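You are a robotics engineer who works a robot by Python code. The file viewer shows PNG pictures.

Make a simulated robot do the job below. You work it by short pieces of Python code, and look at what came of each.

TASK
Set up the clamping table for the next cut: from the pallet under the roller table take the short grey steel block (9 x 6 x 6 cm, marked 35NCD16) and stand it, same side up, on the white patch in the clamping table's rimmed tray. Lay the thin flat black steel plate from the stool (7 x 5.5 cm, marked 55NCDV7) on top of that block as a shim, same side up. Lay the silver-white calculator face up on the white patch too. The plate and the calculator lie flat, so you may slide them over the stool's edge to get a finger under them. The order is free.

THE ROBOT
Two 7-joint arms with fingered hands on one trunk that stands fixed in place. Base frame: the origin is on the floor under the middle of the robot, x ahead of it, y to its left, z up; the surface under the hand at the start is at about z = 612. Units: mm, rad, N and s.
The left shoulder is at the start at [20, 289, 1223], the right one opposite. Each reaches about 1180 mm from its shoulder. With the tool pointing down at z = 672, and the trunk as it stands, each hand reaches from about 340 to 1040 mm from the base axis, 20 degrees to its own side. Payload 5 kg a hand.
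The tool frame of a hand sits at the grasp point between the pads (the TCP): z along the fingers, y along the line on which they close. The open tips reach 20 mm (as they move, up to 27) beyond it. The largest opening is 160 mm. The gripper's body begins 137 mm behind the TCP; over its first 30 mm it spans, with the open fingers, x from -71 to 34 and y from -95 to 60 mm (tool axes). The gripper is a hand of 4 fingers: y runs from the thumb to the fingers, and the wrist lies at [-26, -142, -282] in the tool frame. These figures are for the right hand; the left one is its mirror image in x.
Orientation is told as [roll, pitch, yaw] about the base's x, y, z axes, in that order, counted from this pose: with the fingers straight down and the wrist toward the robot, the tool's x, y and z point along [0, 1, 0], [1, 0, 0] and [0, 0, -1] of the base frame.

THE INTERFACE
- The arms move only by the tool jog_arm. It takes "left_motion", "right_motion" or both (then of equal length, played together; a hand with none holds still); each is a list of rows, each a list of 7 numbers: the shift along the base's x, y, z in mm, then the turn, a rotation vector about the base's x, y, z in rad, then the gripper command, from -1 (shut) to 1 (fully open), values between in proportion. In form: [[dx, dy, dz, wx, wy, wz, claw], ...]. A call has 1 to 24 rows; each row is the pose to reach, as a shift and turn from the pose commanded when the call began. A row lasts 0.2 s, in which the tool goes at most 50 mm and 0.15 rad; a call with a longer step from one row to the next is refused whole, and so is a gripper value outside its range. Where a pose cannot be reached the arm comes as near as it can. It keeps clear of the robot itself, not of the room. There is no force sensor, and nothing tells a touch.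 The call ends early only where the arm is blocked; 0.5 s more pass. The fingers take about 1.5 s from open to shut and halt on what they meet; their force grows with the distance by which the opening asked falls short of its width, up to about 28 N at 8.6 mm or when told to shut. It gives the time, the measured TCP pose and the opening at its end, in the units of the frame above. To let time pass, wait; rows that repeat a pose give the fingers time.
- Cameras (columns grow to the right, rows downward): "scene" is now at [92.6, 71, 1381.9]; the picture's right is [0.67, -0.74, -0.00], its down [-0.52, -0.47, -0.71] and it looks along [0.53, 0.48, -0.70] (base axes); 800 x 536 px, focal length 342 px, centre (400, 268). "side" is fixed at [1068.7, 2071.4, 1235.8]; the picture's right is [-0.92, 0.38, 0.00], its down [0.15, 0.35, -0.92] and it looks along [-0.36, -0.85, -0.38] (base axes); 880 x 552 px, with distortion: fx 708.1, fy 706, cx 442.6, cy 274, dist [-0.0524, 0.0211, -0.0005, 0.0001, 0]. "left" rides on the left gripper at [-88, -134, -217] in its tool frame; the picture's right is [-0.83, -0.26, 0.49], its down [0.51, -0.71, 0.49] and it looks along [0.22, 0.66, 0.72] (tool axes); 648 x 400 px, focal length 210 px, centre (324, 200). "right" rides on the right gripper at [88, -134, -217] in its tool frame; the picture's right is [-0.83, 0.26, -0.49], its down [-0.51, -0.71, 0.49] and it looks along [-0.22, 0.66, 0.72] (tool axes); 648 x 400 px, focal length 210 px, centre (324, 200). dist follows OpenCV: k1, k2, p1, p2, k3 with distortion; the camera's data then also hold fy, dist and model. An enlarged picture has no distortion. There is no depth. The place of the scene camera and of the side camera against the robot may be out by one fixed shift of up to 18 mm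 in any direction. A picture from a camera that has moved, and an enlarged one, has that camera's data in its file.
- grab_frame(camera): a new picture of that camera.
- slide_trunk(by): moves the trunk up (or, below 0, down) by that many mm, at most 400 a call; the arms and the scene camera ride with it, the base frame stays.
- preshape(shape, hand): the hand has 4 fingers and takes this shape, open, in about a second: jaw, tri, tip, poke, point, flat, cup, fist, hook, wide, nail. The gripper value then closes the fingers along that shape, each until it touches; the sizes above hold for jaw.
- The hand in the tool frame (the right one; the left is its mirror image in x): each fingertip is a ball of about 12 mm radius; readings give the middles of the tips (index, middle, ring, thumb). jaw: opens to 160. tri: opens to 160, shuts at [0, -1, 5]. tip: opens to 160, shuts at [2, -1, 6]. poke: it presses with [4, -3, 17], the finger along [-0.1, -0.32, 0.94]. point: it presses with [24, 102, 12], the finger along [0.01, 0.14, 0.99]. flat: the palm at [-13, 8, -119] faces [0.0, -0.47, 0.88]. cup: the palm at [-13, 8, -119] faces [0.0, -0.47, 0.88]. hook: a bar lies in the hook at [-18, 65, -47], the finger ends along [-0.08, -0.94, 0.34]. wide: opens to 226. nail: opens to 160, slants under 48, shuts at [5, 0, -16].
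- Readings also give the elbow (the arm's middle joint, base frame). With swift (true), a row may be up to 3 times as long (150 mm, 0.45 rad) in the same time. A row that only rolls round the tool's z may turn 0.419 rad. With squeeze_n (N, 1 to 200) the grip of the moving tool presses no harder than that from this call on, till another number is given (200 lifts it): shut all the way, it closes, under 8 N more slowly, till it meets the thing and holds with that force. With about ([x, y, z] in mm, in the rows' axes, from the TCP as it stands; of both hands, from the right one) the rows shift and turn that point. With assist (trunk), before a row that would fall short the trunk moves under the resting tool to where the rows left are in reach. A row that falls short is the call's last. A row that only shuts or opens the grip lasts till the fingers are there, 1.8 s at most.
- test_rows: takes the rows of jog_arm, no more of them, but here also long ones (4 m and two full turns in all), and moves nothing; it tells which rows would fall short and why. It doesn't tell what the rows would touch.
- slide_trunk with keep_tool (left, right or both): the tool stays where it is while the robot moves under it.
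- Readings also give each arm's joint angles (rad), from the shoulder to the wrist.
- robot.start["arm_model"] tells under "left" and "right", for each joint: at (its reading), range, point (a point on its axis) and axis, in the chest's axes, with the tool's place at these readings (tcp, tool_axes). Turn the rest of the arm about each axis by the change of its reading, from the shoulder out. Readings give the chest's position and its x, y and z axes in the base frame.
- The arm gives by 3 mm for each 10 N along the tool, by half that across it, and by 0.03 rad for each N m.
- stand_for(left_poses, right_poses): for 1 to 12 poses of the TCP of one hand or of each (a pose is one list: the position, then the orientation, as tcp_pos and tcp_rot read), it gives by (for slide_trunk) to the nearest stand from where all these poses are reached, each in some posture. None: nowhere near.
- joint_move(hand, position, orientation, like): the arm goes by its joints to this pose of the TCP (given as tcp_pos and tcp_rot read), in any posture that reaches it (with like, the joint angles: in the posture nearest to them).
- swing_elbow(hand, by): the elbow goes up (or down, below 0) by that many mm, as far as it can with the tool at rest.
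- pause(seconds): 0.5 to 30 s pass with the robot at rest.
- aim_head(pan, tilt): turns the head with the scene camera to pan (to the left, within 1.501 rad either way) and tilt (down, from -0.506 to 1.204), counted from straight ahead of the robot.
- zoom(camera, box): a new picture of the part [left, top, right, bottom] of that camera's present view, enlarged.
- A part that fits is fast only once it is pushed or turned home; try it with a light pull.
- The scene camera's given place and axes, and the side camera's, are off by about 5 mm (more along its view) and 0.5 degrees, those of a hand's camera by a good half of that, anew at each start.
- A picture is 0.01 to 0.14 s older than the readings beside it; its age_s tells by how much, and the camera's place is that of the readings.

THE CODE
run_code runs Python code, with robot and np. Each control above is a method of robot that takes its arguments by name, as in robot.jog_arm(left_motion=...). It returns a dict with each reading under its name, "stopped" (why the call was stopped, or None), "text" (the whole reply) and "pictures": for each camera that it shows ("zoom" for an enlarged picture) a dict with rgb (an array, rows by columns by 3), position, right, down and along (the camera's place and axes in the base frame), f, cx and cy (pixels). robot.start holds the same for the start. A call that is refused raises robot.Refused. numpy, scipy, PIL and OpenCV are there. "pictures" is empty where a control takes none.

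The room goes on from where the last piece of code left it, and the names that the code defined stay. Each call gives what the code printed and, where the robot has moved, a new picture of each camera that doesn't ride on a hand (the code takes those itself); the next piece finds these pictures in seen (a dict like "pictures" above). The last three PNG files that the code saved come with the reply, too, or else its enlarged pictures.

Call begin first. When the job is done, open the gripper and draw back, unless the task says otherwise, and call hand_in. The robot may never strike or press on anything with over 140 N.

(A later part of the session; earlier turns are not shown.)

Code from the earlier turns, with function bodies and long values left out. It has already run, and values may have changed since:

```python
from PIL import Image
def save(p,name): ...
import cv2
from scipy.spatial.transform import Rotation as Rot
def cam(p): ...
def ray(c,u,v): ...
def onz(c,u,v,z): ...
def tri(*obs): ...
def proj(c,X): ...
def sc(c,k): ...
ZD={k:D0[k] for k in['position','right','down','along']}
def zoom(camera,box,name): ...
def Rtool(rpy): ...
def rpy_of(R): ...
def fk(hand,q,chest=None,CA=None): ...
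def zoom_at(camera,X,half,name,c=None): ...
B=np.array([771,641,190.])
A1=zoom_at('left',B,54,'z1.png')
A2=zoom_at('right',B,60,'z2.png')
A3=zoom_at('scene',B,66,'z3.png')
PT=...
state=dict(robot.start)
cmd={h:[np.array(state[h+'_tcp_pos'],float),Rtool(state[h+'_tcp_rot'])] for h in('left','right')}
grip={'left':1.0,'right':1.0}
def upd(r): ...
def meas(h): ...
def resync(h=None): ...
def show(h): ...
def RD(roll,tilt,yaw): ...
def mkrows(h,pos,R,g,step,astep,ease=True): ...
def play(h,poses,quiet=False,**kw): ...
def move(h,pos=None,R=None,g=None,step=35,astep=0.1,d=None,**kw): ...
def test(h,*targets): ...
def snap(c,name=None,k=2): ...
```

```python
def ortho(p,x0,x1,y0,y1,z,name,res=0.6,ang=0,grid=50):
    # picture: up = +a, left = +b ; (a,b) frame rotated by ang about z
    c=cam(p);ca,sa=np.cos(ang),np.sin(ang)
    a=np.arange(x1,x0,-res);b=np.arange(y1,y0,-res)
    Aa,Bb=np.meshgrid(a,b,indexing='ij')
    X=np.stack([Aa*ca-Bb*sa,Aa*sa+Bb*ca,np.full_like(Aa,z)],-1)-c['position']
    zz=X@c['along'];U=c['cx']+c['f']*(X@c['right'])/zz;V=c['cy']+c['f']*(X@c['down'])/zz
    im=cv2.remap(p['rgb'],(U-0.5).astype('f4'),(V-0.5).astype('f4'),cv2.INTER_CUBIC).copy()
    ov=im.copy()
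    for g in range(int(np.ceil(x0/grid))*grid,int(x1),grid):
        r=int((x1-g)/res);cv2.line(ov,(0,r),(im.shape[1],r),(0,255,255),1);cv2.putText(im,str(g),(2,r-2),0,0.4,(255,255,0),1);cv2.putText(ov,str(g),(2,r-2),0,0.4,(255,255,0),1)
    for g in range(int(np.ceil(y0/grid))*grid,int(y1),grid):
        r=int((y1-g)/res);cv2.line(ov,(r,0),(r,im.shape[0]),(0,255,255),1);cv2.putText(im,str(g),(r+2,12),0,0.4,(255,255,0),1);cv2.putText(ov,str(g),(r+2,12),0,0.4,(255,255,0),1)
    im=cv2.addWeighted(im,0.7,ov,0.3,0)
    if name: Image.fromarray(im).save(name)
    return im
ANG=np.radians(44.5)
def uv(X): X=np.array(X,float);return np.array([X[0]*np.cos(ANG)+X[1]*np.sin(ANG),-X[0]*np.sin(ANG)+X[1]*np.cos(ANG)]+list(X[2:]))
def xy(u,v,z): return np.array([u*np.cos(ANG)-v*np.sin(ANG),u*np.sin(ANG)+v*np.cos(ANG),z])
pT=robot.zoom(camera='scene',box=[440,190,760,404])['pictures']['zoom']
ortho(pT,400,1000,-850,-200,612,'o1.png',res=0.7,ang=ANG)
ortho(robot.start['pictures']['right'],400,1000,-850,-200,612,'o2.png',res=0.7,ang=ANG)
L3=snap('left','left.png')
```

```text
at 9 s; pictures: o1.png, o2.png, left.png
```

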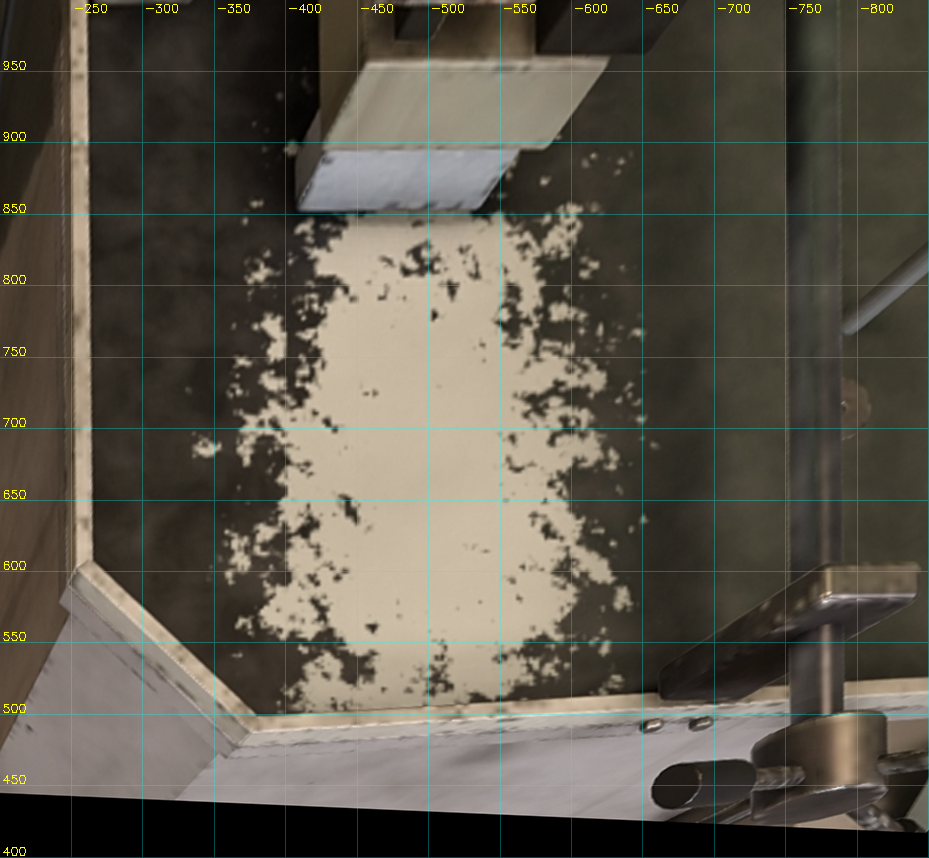

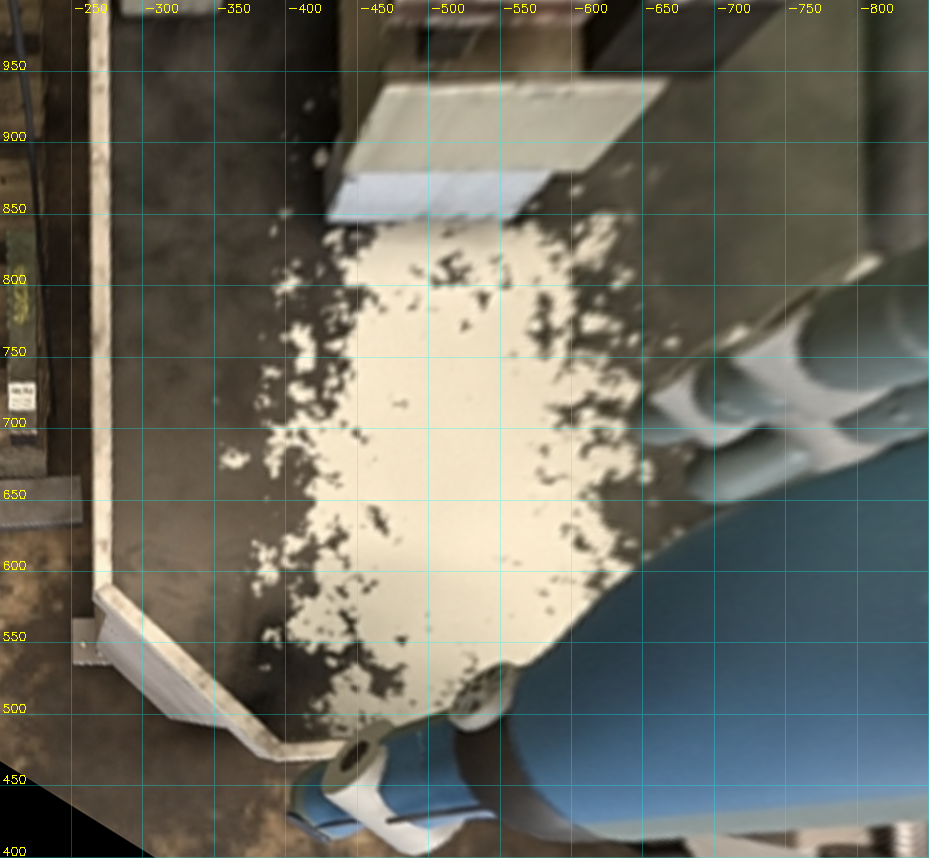

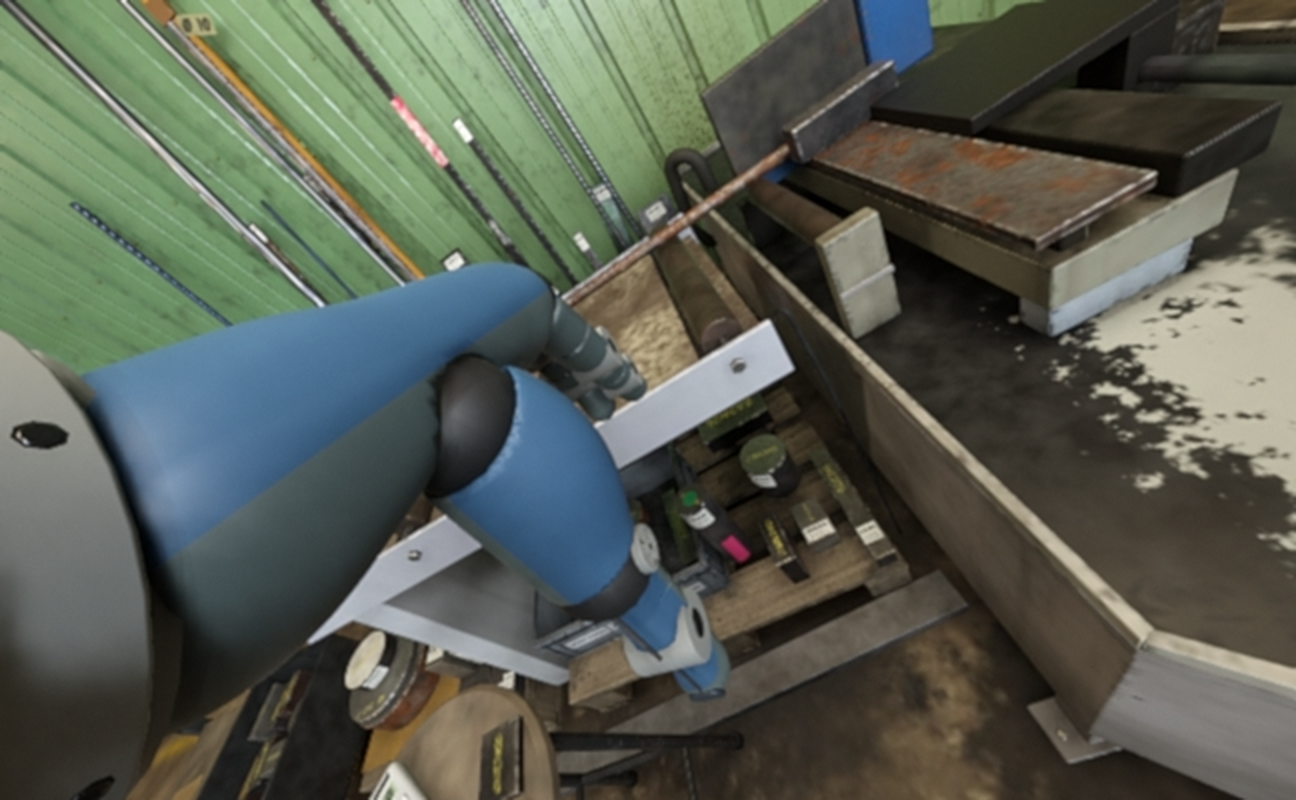

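```python
test('right',([540,-380,1150],RD(0,10,-15)))
move('right',[540,-380,1150],RD(0,10,-15))
move('left',[560,460,760],RD(0,15,45))
r=upd(robot.slide_trunk(by=-225));print(r['text']);resync()
```

```text
every row is in reach
right fingertips at the last pose, as now bent (base frame): [[630.0, -393.0, 1163.0], [624.0, -423.0, 1162.0], [616.0, -451.0, 1168.0], [452.0, -357.0, 1132.0]]
right t 12.3 pos [539.6, -379.9, 1151.3] rpy° [ -0.1 -10.2 -15. ] w 159.6 elbow [120.4, -703.1, 1373.1] q [2.677, 1.229, 0.916, 2.407, 1.279, 1.426, -1.765] stopped None
left t 14.2 pos [556.8, 458.2, 764.5] rpy° [  0.3 -14.8  45.3] w 159.5 elbow [429.1, 241.9, 1404.4] q [2.065, -0.119, -0.175, 2.262, 0.574, 0.918, 0.356] stopped None
clock: 17.3
left_tcp_pos: [557.5, 459.7, 538.9]
left_tcp_rot: [0.006, -0.266, 0.789]
left_grip_width: 159.5
left_shape: jaw
left_fingertips: [[-10.4, 91.1, 5.5], [18.6, 92.1, 6.1], [47.5, 93.4, -0.4], [-0.1, -93.3, 3.1]]
left_joint angles: [2.065, -0.126, -0.175, 2.262, 0.579, 0.925, 0.358]
left_elbow: [429.6, 237.5, 1175.9]
right_tcp_pos: [538.3, -379.8, 928.1]
right_tcp_rot: [0.001, -0.178, -0.261]
right_grip_width: 159.6
right_shape: jaw
right_fingertips: [[10.9, 90.9, 4.5], [-19.4, 91.5, 5.8], [-47.9, 92.9, -0.3], [0.1, -92.8, 2.4]]
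right_joint angles: [2.679, 1.225, 0.918, 2.403, 1.283, 1.426, -1.768]
right_elbow: [117.5, -703.4, 1147.3]
trunk travel left (down, up): [0.0, 690.0]
chest position: [6.8, -1.9, 998.4]
chest axes: [[1.0, 0.0, -0.0059], [0.0, 1.0, 0.0016], [0.0059, -0.0016, 1.0]]
head pan, tilt: [0.735, 0.77]
at 17 s; pictures: scene, side
```

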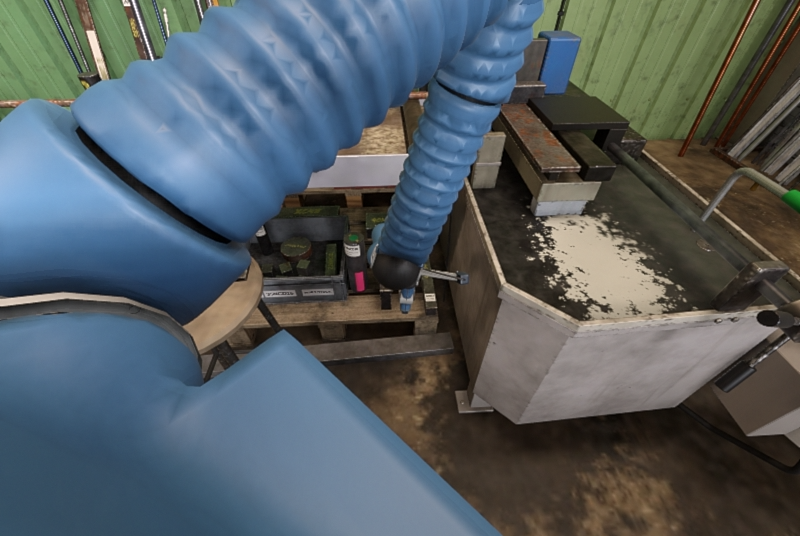

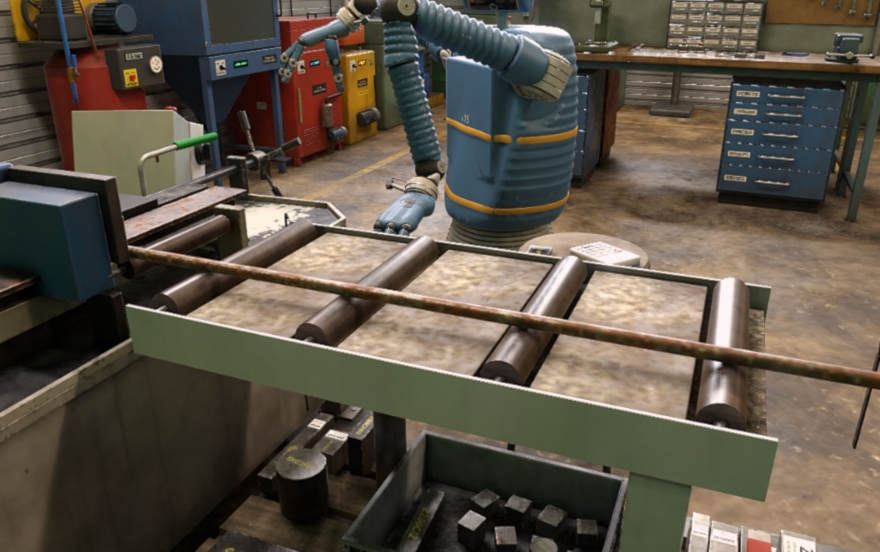

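```python
import re
def qtest(h,*targets):
    p0,R0=cmd[h]
    rows=[[float(x) for x in list(np.array(p)-p0)+list(Rot.from_matrix(R@R0.T).as_rotvec())+[grip[h]]] for p,R in targets]
    return robot.test_rows(**{h+'_motion':rows})['text'].split('\n')[0]
for tilt in [0,10,15,20,25]:
    for yaw in [45,35]:
        print(tilt,yaw,qtest('left',([700,560,330],RD(0,tilt,yaw)),([776,635,175],RD(0,tilt,yaw)))[:130])
L4=snap('left','left.png')
B=np.array([776,635,185.])
A4=zoom_at('left',B,75,'z1.png')
```

```text
0 45 left hand would fall short: row 2 (row 2: the arm is stretched; short by 13.0 mm and 0.0 rad; no clear posture reaches the last po
0 35 left hand would fall short: row 2 (row 2: the arm is stretched; short by 12.0 mm and 0.0 rad; no clear posture reaches the last po
10 45 every row is in reach
10 35 every row is in reach
15 45 every row is in reach
15 35 every row is in reach
20 45 every row is in reach
20 35 every row is in reach
25 45 every row is in reach
25 35 every row is in reach
at 17 s; pictures: scene, side, left.png, z1.png
```

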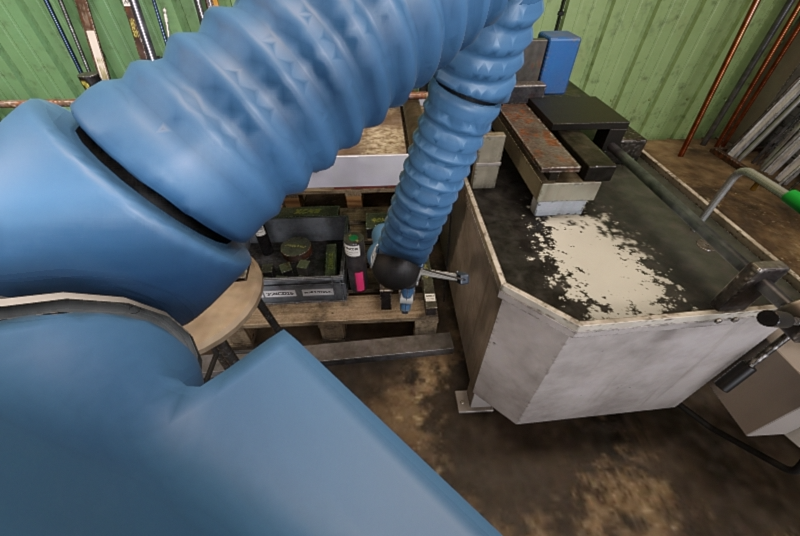

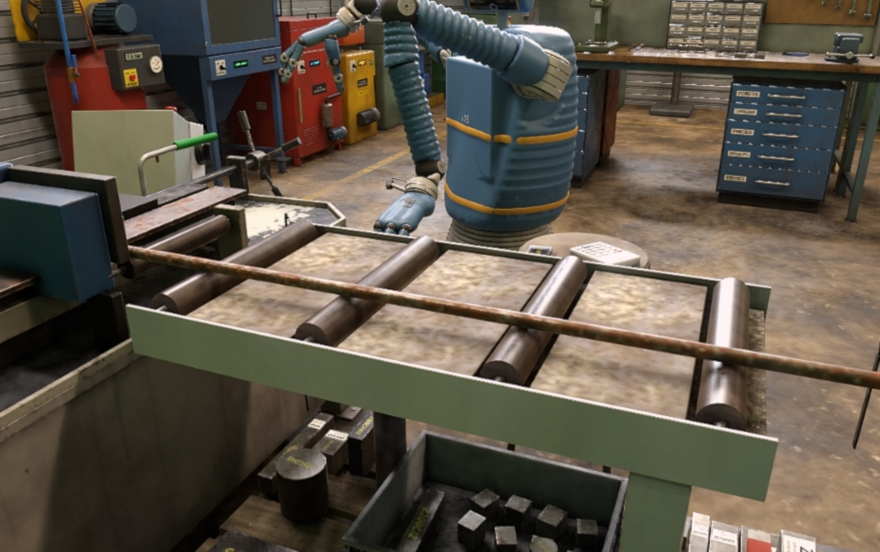

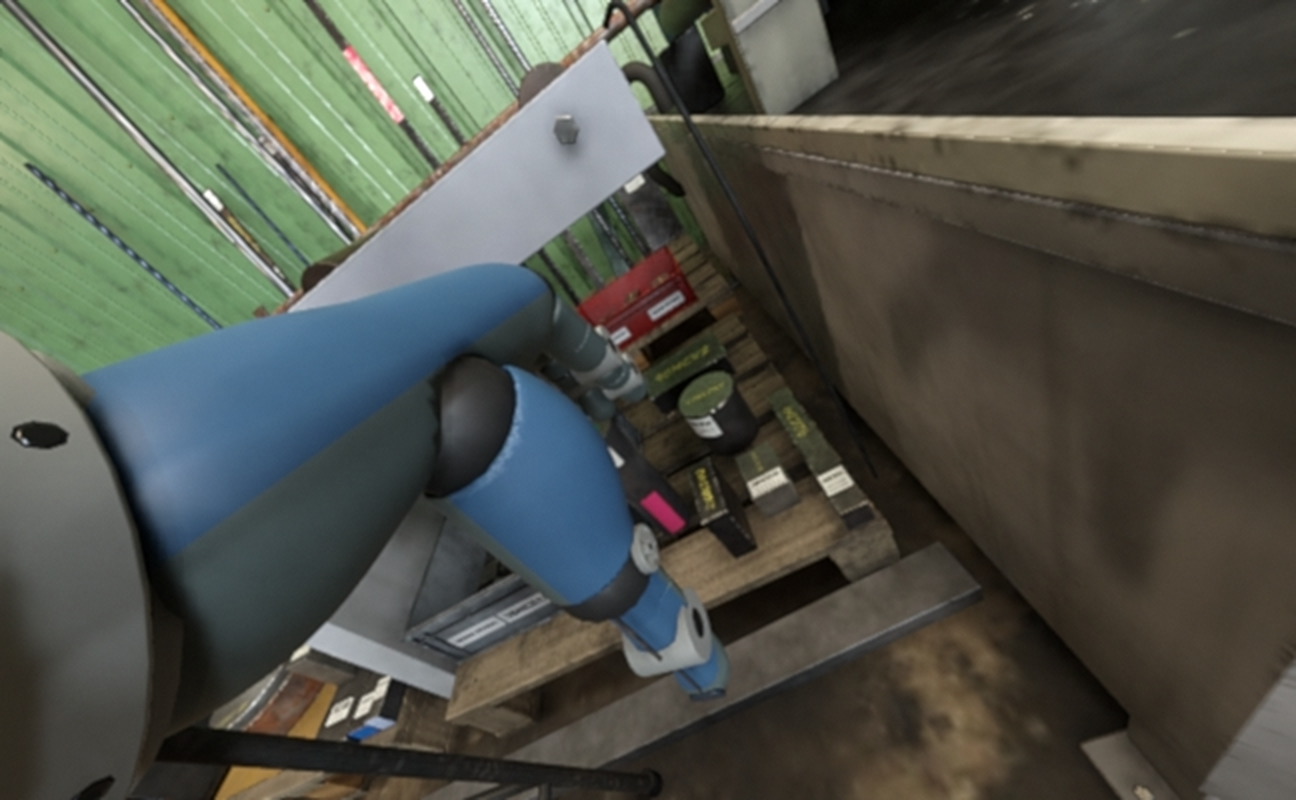

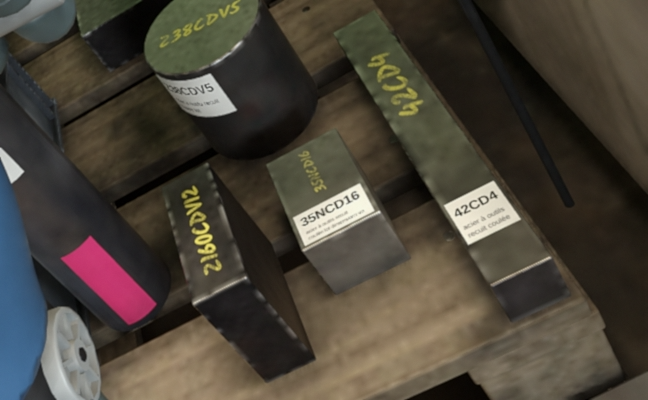

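```python
r=upd(robot.preshape(shape='tri',hand='left'));print(r['left_fingertips'],r['left_grip_width'])
def setgrip(h,g,n=1,**kw):
    p,R=cmd[h]; ok=play(h,[(p,R,g)]*n,quiet=True,**kw); print('g',g,'w',state[h+'_grip_width'],state[h+'_fingertips'],state['stopped'])
for g in [0.6,0.35,0.1]:
    setgrip('left',g)
L5=snap('left','left.png')
setgrip('left',0.55)
```

```text
[[-14.4, 90.8, 5.3], [15.5, 92.0, 6.5], [44.6, -11.5, -82.0], [-0.1, -93.3, 3.1]] 157.8
g 0.6 w 128.9 [[-14.5, 76.1, 6.4], [16.2, 76.8, 6.0], [45.4, -11.1, -86.4], [-0.3, -78.0, 5.4]] None
g 0.35 w 109.6 [[-15.2, 66.6, 5.8], [15.5, 65.7, 5.9], [45.4, -11.1, -86.4], [0.0, -67.2, 5.0]] None
g 0.1 w 87.6 [[-15.5, 55.7, 6.7], [15.4, 56.0, 5.6], [45.4, -11.1, -86.4], [0.5, -57.9, 5.4]] None
g 0.55 w 125.2 [[-14.4, 73.7, 6.3], [16.0, 73.8, 6.2], [45.4, -11.1, -86.4], [-0.2, -75.8, 4.3]] None
at 23 s; pictures: scene, side, left.png
```

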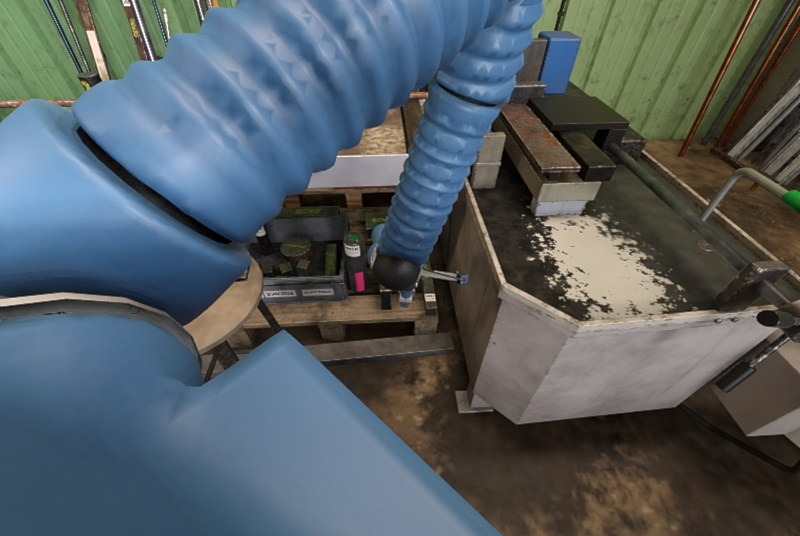

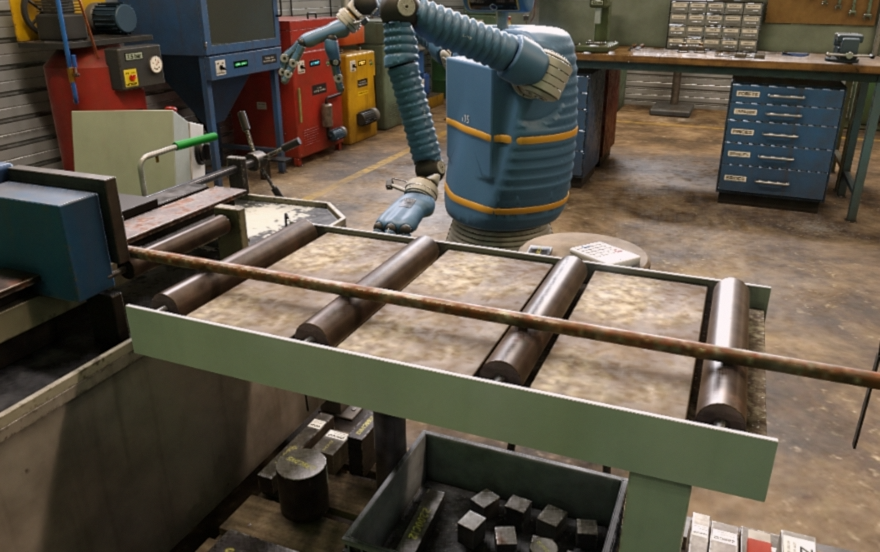

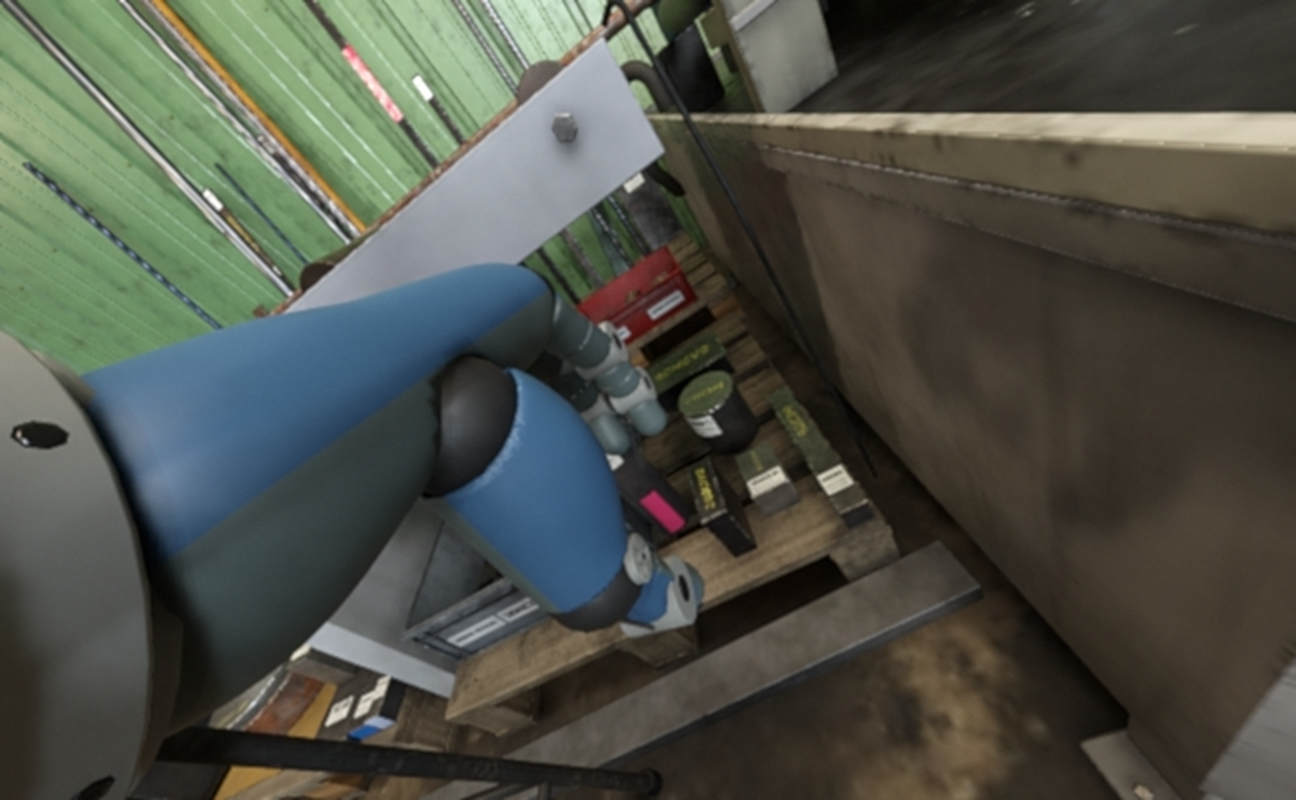

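```python
move('left',xy(860,-85,380),RD(0,10,44.5),step=30)
L5=snap('left','left.png')
A5=zoom_at('left',B,100,'z1.png')
```

```text
left t 25.8 pos [672.9, 542.5, 380.2] rpy° [-0.1 -9.8 44.5] w 125.7 elbow [464.4, 327.7, 1033.7] q [1.73, 0.068, -0.25, 1.67, 0.487, 0.639, 0.253] stopped None
at 26 s; pictures: scene, side, left.png, z1.png
```

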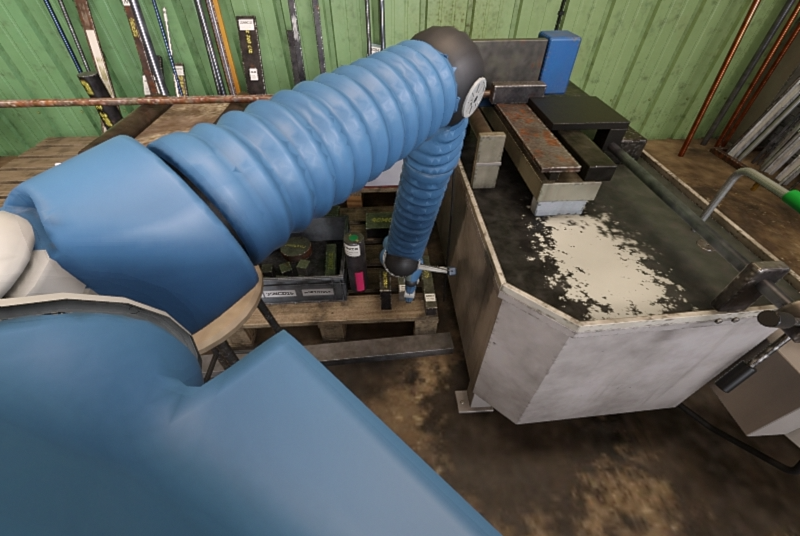

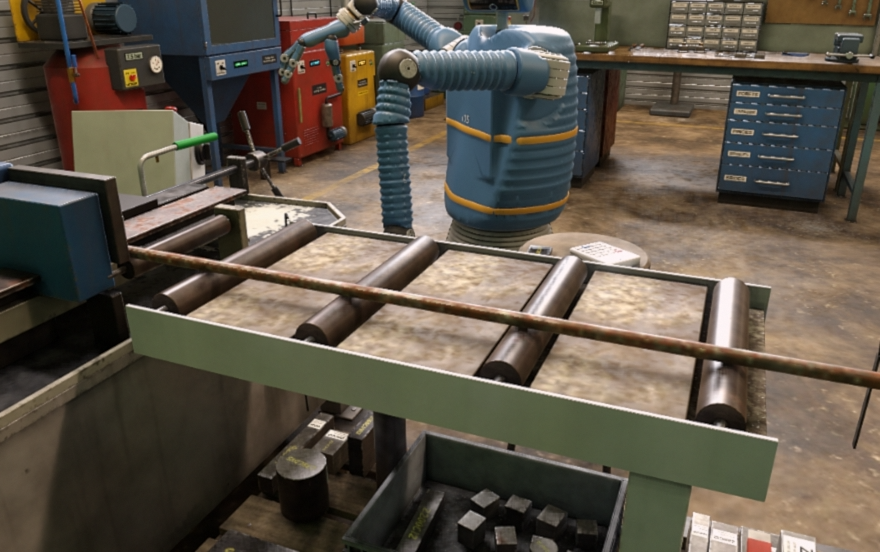

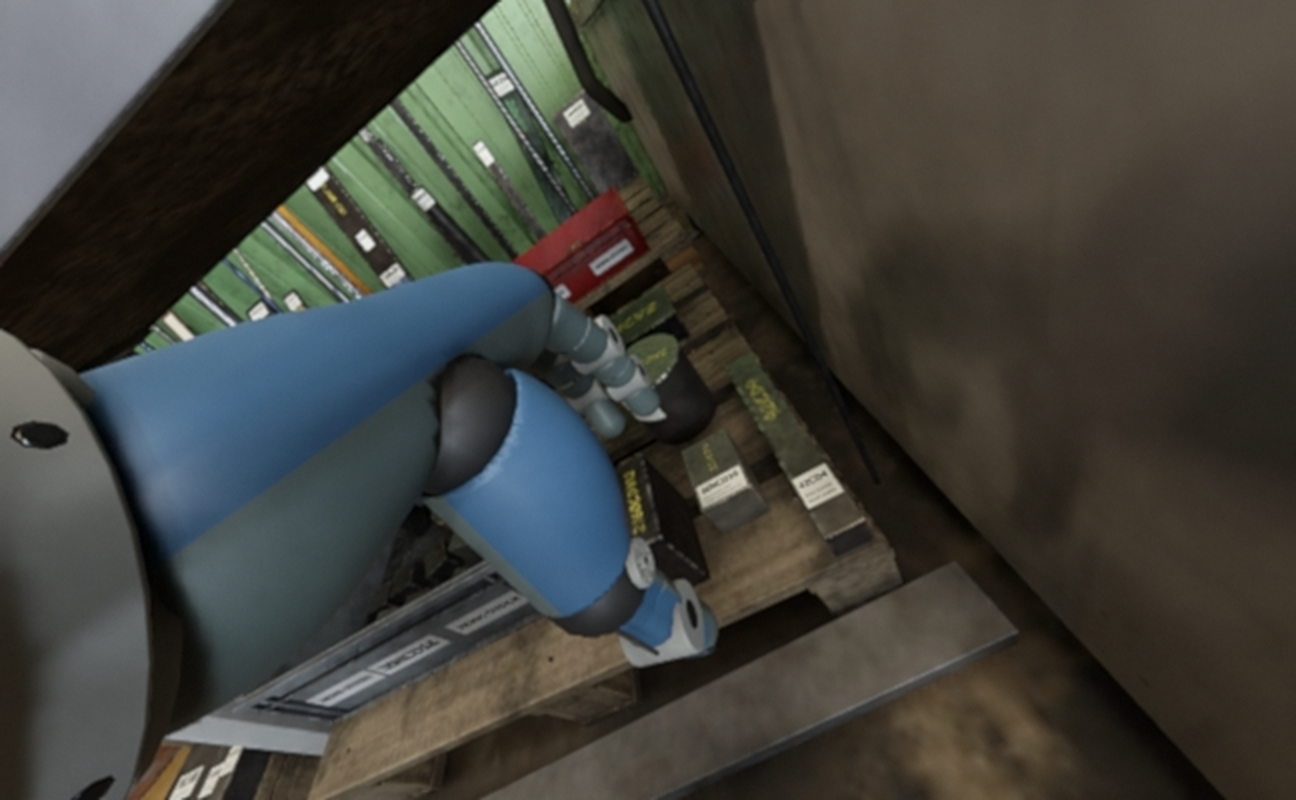

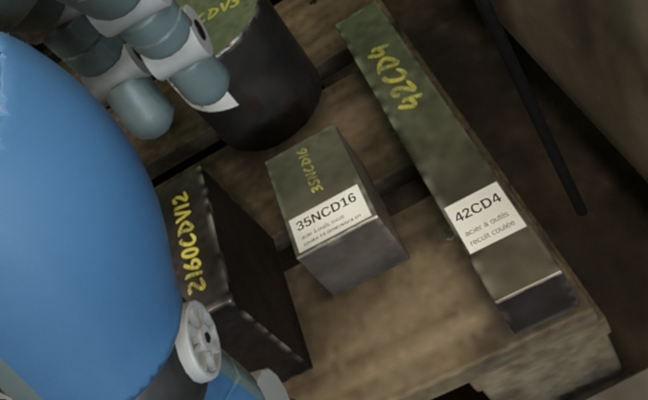

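```python
PB={
'NR':[(A1,405,170),(A2,421,243),(A4,381,212),(A5,379,216)],
'NL':[(A1,378,261),(A2,274,263),(A4,305,253),(A5,298,258)],
'FL':[(A1,256,208),(A2,266,129),(A4,267,163),(A5,265,160)],
'FR':[(A1,285,129),(A2,408,118),(A4,336,129),(A5,334,125)],
'NRb':[(A1,427,193),(A2,445,285),(A4,410,257),(A5,410,258)],
'NLb':[(A1,400,277),(A2,304,305),(A4,338,296),(A5,335,297)],
}
for k,o in PB.items():
    X,e=tri(*o);X2,e2=tri(o[0],o[2],o[3]); print(k,uv(X),e,'| left only',uv(X2),e2,'| z',uv(onz(*o[3],200 if 'b' not in k else 140)))
for p in [(235,148),(262,150),(295,138),(320,105)]: print('cyl foot',uv(onz(A5,*p,140)))
for p in [(228,155),(262,157),(295,141),(317,110)]: print('cyl foot4',uv(onz(A4,*p,140)))
for p in [(218,78),(290,87),(360,72),(415,30)]: print('cyl foot2',uv(onz(A2,*p,140)))
print('cyl top',uv(tri((A1,80,125),(A4,203,28),(A3,337,15))[0]))
print('cable end',uv(tri((A1,537,55),(A4,570,205),(A5,582,212))[0]))
print('Z far right',uv(tri((A1,238,248),(A2,148,121),(A4,208,161),(A5,201,165))[0]))
print('Z near right',uv(tri((A1,401,316),(A2,152,305),(A4,247,276),(A5,230,300))[0]))
```

```text
NR [ 955.1 -122.7  198.3] [4.3 2.9 1.4 1.1] | left only [ 953.3 -122.5  199.5] [3.4 1.7 1.9] | z [ 954.9 -123.5  200. ]
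NL [955.  -62.6 196.4] [6.  3.6 2.3 2.1] | left only [952.8 -62.4 197.9] [4.8 2.8 3.1] | z [955.  -63.5 200. ]
FL [1040.8  -63.8  203.5] [5.1 2.2 2.  1.9] | left only [1039.1  -63.6  204.6] [4.4 2.4 2.5] | z [1046.5  -63.2  200. ]
FR [1042.4 -121.8  199.4] [4.5 2.7 1.9 1. ] | left only [1040.1 -121.5  201. ] [3.7 2.3 1.8] | z [1043.1 -122.1  200. ]
NRb [ 954.2 -122.4  140.9] [4.3 2.5 1.4 0.6] | left only [ 952.5 -122.   142.6] [3.5 2.  1.5] | z [ 955.3 -122.7  140. ]
NLb [955.1 -62.4 137.4] [4.1 3.4 2.5 0.6] | left only [953.6 -62.4 137.8] [3.3 2.5 1.7] | z [954.2 -62.9 140. ]
cyl foot [1135.6  -21.7  140. ]
cyl foot [1116.2  -45.9  140. ]
cyl foot [1109.   -78.1  140. ]
cyl foot [1129.3 -110.3  140. ]
cyl foot4 [1135.2  -24.8  140. ]
cyl foot4 [1112.8  -52.7  140. ]
cyl foot4 [1111.1  -84.6  140. ]
cyl foot4 [1131.7 -113.4  140. ]
cyl foot2 [1123.5  -31.2  140. ]
cyl foot2 [1113.3  -61.5  140. ]
cyl foot2 [1121.5  -93.   140. ]
cyl foot2 [1153.  -120.5  140. ]
cyl top [1168.1  -58.9  257.3]
cable end [ 895.9 -223.   199.2]
Z far right [1023.  -32.  250.]
Z near right [913.4 -32.5 251.1]
at 26 s; pictures: none, as the robot has not moved
```

```python
for t in [4,6,8,10]:
    print(t,qtest('left',(xy(997,-93,290),RD(0,t,44.5)),(xy(997,-93,177),RD(0,t,44.5)))[:130])
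move('left',xy(997,-93,300),RD(0,10,44.5),g=0.5,step=25)
def tips(h):
    p,R=meas(h);return np.array([p+R@np.array(t) for t in state[h+'_fingertips']])
print(np.array([uv(t) for t in tips('left')]))
L6=snap('left','left.png')
A6=zoom_at('left',B,110,'z1.png')
zoom('side',[250,370,410,470],'z2.png');
```

```text
4 left hand would fall short: row 2 (row 2: the arm is stretched; short by 6.0 mm and 0.0 rad; no clear posture reaches the last pos
6 every row is in reach
8 every row is in reach
10 every row is in reach
left t 28.2 pos [775.9, 632.2, 298.3] rpy° [-0.1 -9.6 44.4] w 119.2 elbow [450.3, 367.9, 902.7] q [1.428, 0.152, -0.353, 1.047, 0.635, 0.302, 0.131] stopped None
[[1067.8 -107.6  305.1]
 [1068.7  -76.8  304.7]
 [ 971.3  -47.4  381.6]
 [ 925.4  -93.5  281.5]]
at 28 s; pictures: scene, side, left.png, z1.png, z2.png
```

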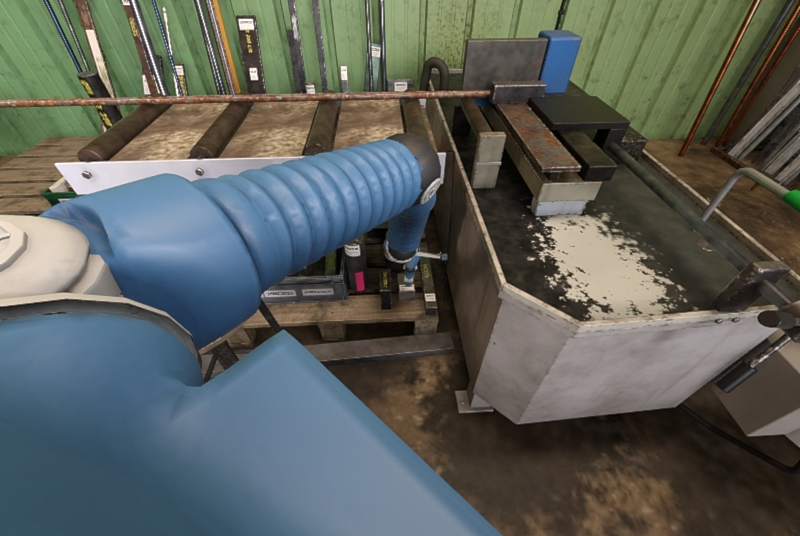

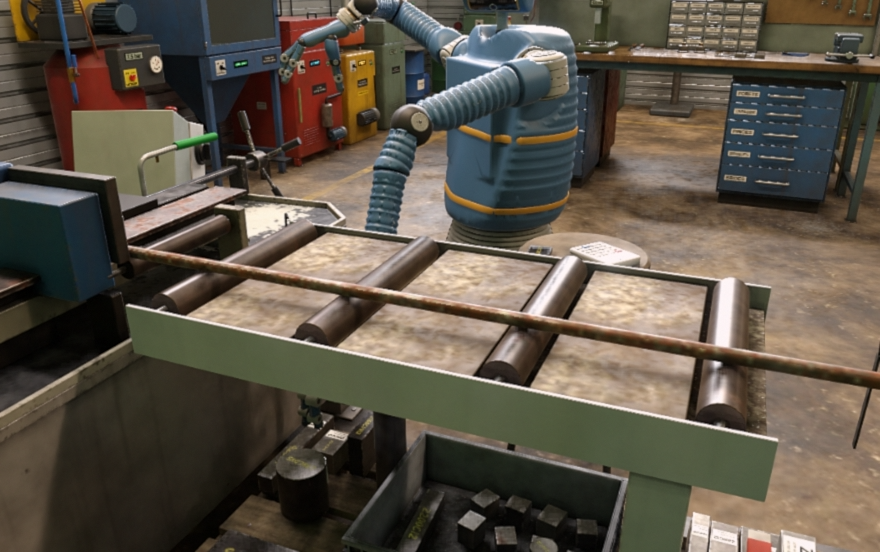

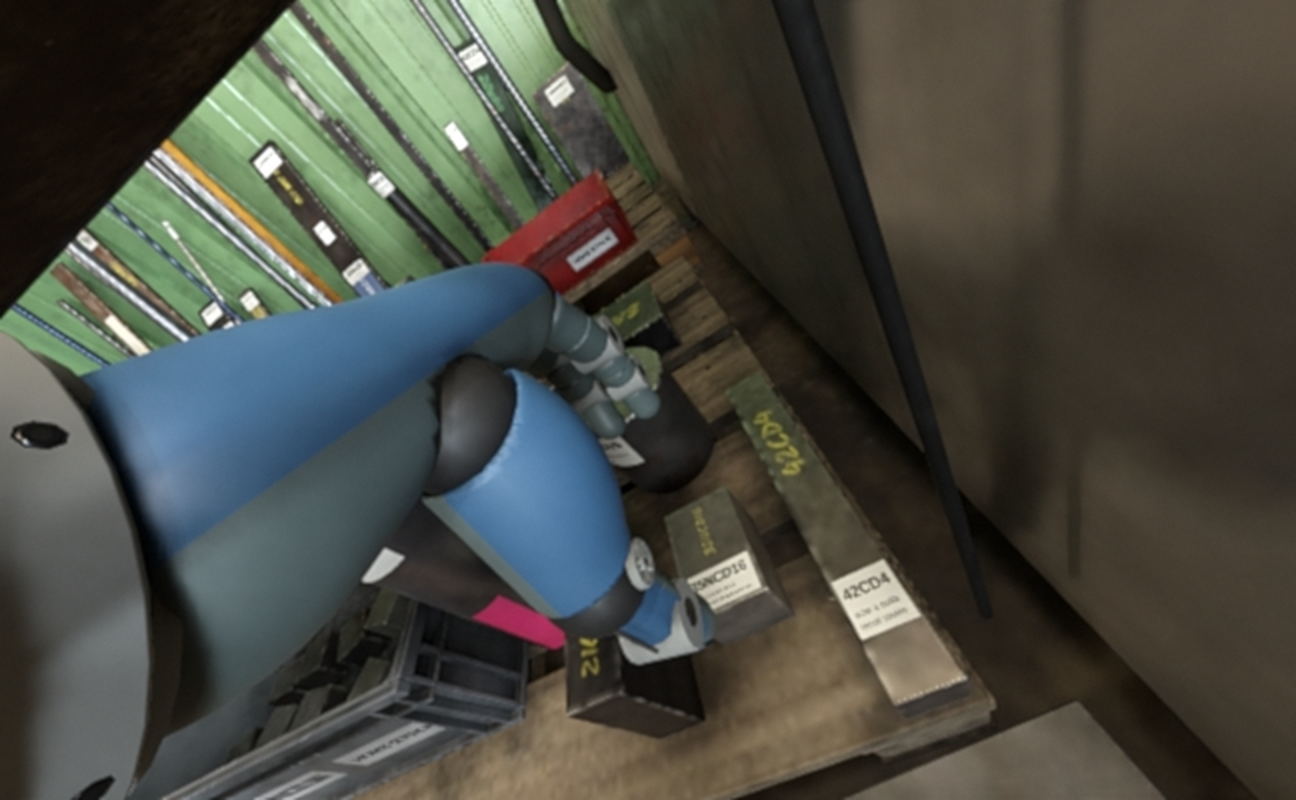

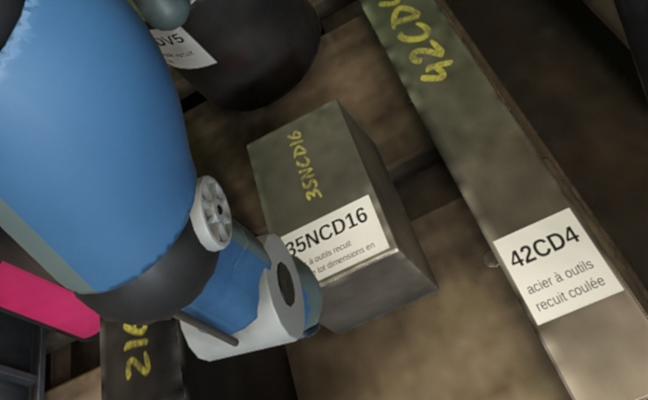

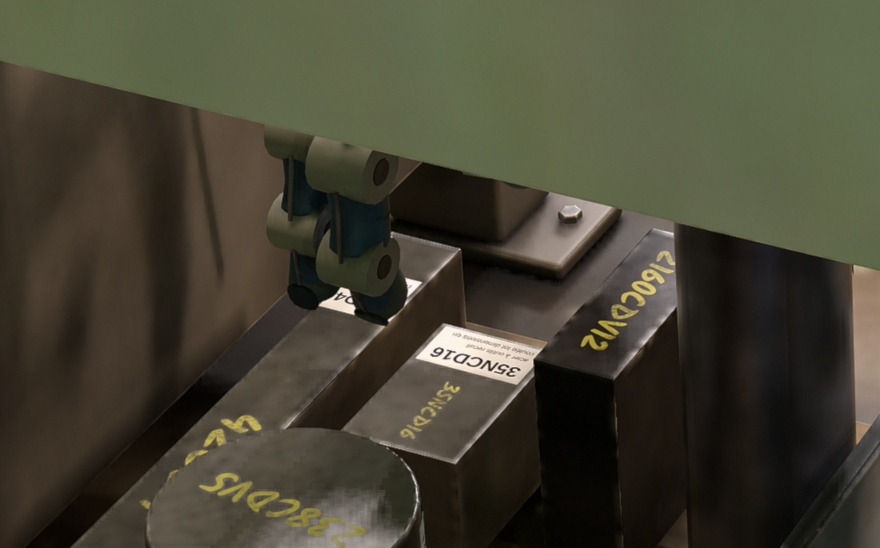

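```python
for k,p,z in [('FL',(247,146),200),('FR',(337,100),200),('NR',(398,249),200),('NRb',(439,290),140)]:
    X,e=tri(*PB[k],(A6,*p));print(k,uv(onz(A6,*p,z)),uv(X),e)
move('left',xy(998,-93,225),RD(0,9,44.5),step=15)
print(np.array([uv(t) for t in tips('left')]))
A7=zoom_at('left',B,130,'z1.png')
zoom('side',[250,370,410,470],'z2.png');
```

```text
FL [1041.9  -61.1  200. ] [1039.8  -63.7  204.4] [4.8 2.6 2.2 2.1 1.4]
FR [1041.  -121.4  200. ] [1042.  -121.7  199.6] [4.3 2.9 2.  1.2 0.8]
NR [ 952.9 -121.5  200. ] [ 953.9 -122.5  200. ] [3.9 3.3 1.7 1.4 1.4]
NRb [ 951.9 -121.1  140. ] [ 952.4 -122.3  143.5] [3.9 3.2 1.6 1.1 1.8]
left t 31.2 pos [778.4, 633.0, 223.9] rpy° [-0.3 -8.8 44.6] w 119.2 elbow [419.1, 359.7, 804.8] q [1.19, 0.124, -0.506, 0.742, 0.934, 0.169, 0.049] stopped None
[[1070.3 -108.6  229.7]
 [1071.1  -77.8  229.2]
 [ 974.7  -48.3  307.4]
 [ 927.5  -95.   208.1]]
at 31 s; pictures: scene, side, z1.png, z2.png
```

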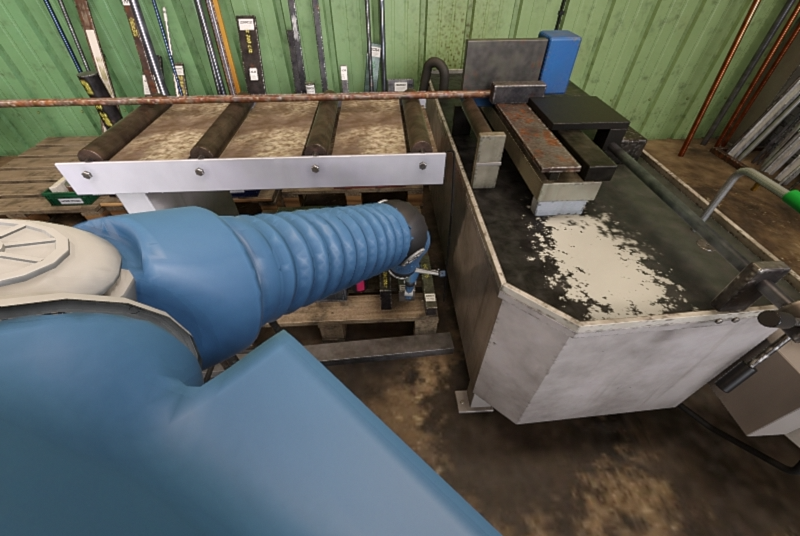

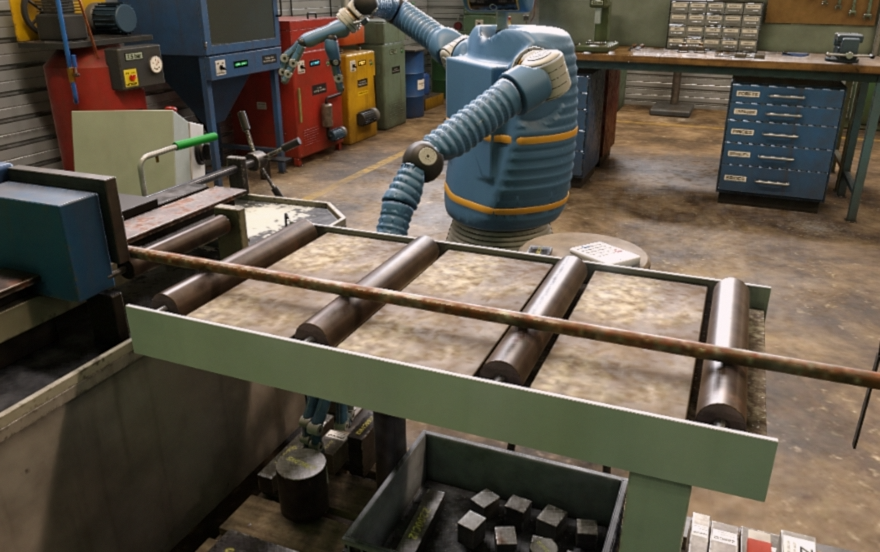

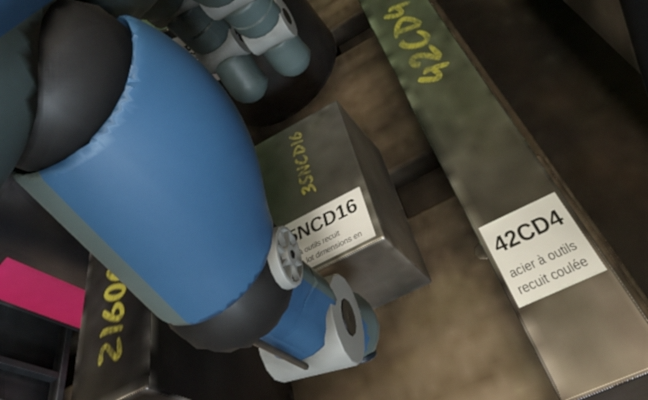

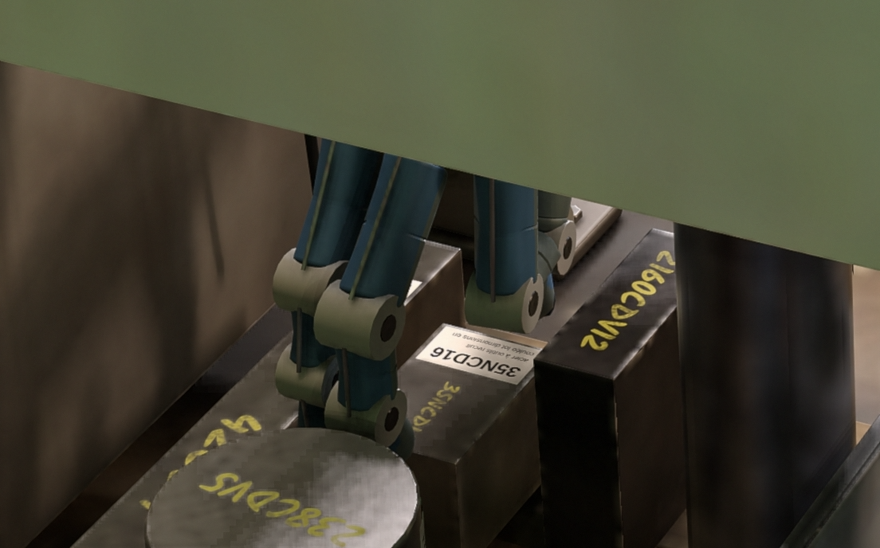

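```python
ZK=zoom('side',[250,370,410,470],'z2.png')
for nm,X,p in [('NR',xy(953,-122,200),(445,325)),('FL',xy(1042,-62,200),(457,462)),('ZFR',xy(1023,-32,250),(536,361))]:
    o,d=ray(ZK,*p);M=np.eye(3)-np.outer(d,d);print(nm,proj(ZK,X),p,M@(X-o))
o,d=ray(ZK,457,462);M=np.eye(3)-np.outer(d,d);sh=M@(xy(1042,-62,200)-o)
ZKc=dict(ZK,position=ZK['position']+sh)
def onv(c,u_,v_,vv):
    o,d=ray(c,u_,v_);o=uv(o);d=uv(d);return o+d*(vv-o[1])/d[1]
for nm,p,vv in [('ring pip side',(533,303),-48+14),('ring pip low',(527,333),-48+14),('ring dip',(567,248),-48+13),('mid pip',(388,325),-78+14),('mid dip',(390,420),-78+13)]:
    print(nm,onv(ZKc,*p,vv))
print(proj(ZKc,tips('left')[2]),proj(ZKc,tips('left')[1]))
zoom('side',[300,390,380,440],'z3.png');
zoom('scene',[360,240,450,320],'z1.png');
```

```text
NR [421.  301.3] (445, 325) [ 8.5 -8.8  9.9]
FL [431.5 440.9] (457, 462) [ 8.8 -8.1  8.3]
ZFR [506.6 337.9] (536, 361) [10.2 -9.   9. ]
ring pip side [1016.4  -34.   274.5]
ring pip low [1022.8  -34.   263. ]
ring dip [984.1 -35.  282.4]
mid pip [1083.2  -64.   298. ]
mid dip [1085.8  -65.   251.3]
[548.4 182.6] [386.2 436.2]
at 31 s; pictures: z2.png, z3.png, z1.png
```

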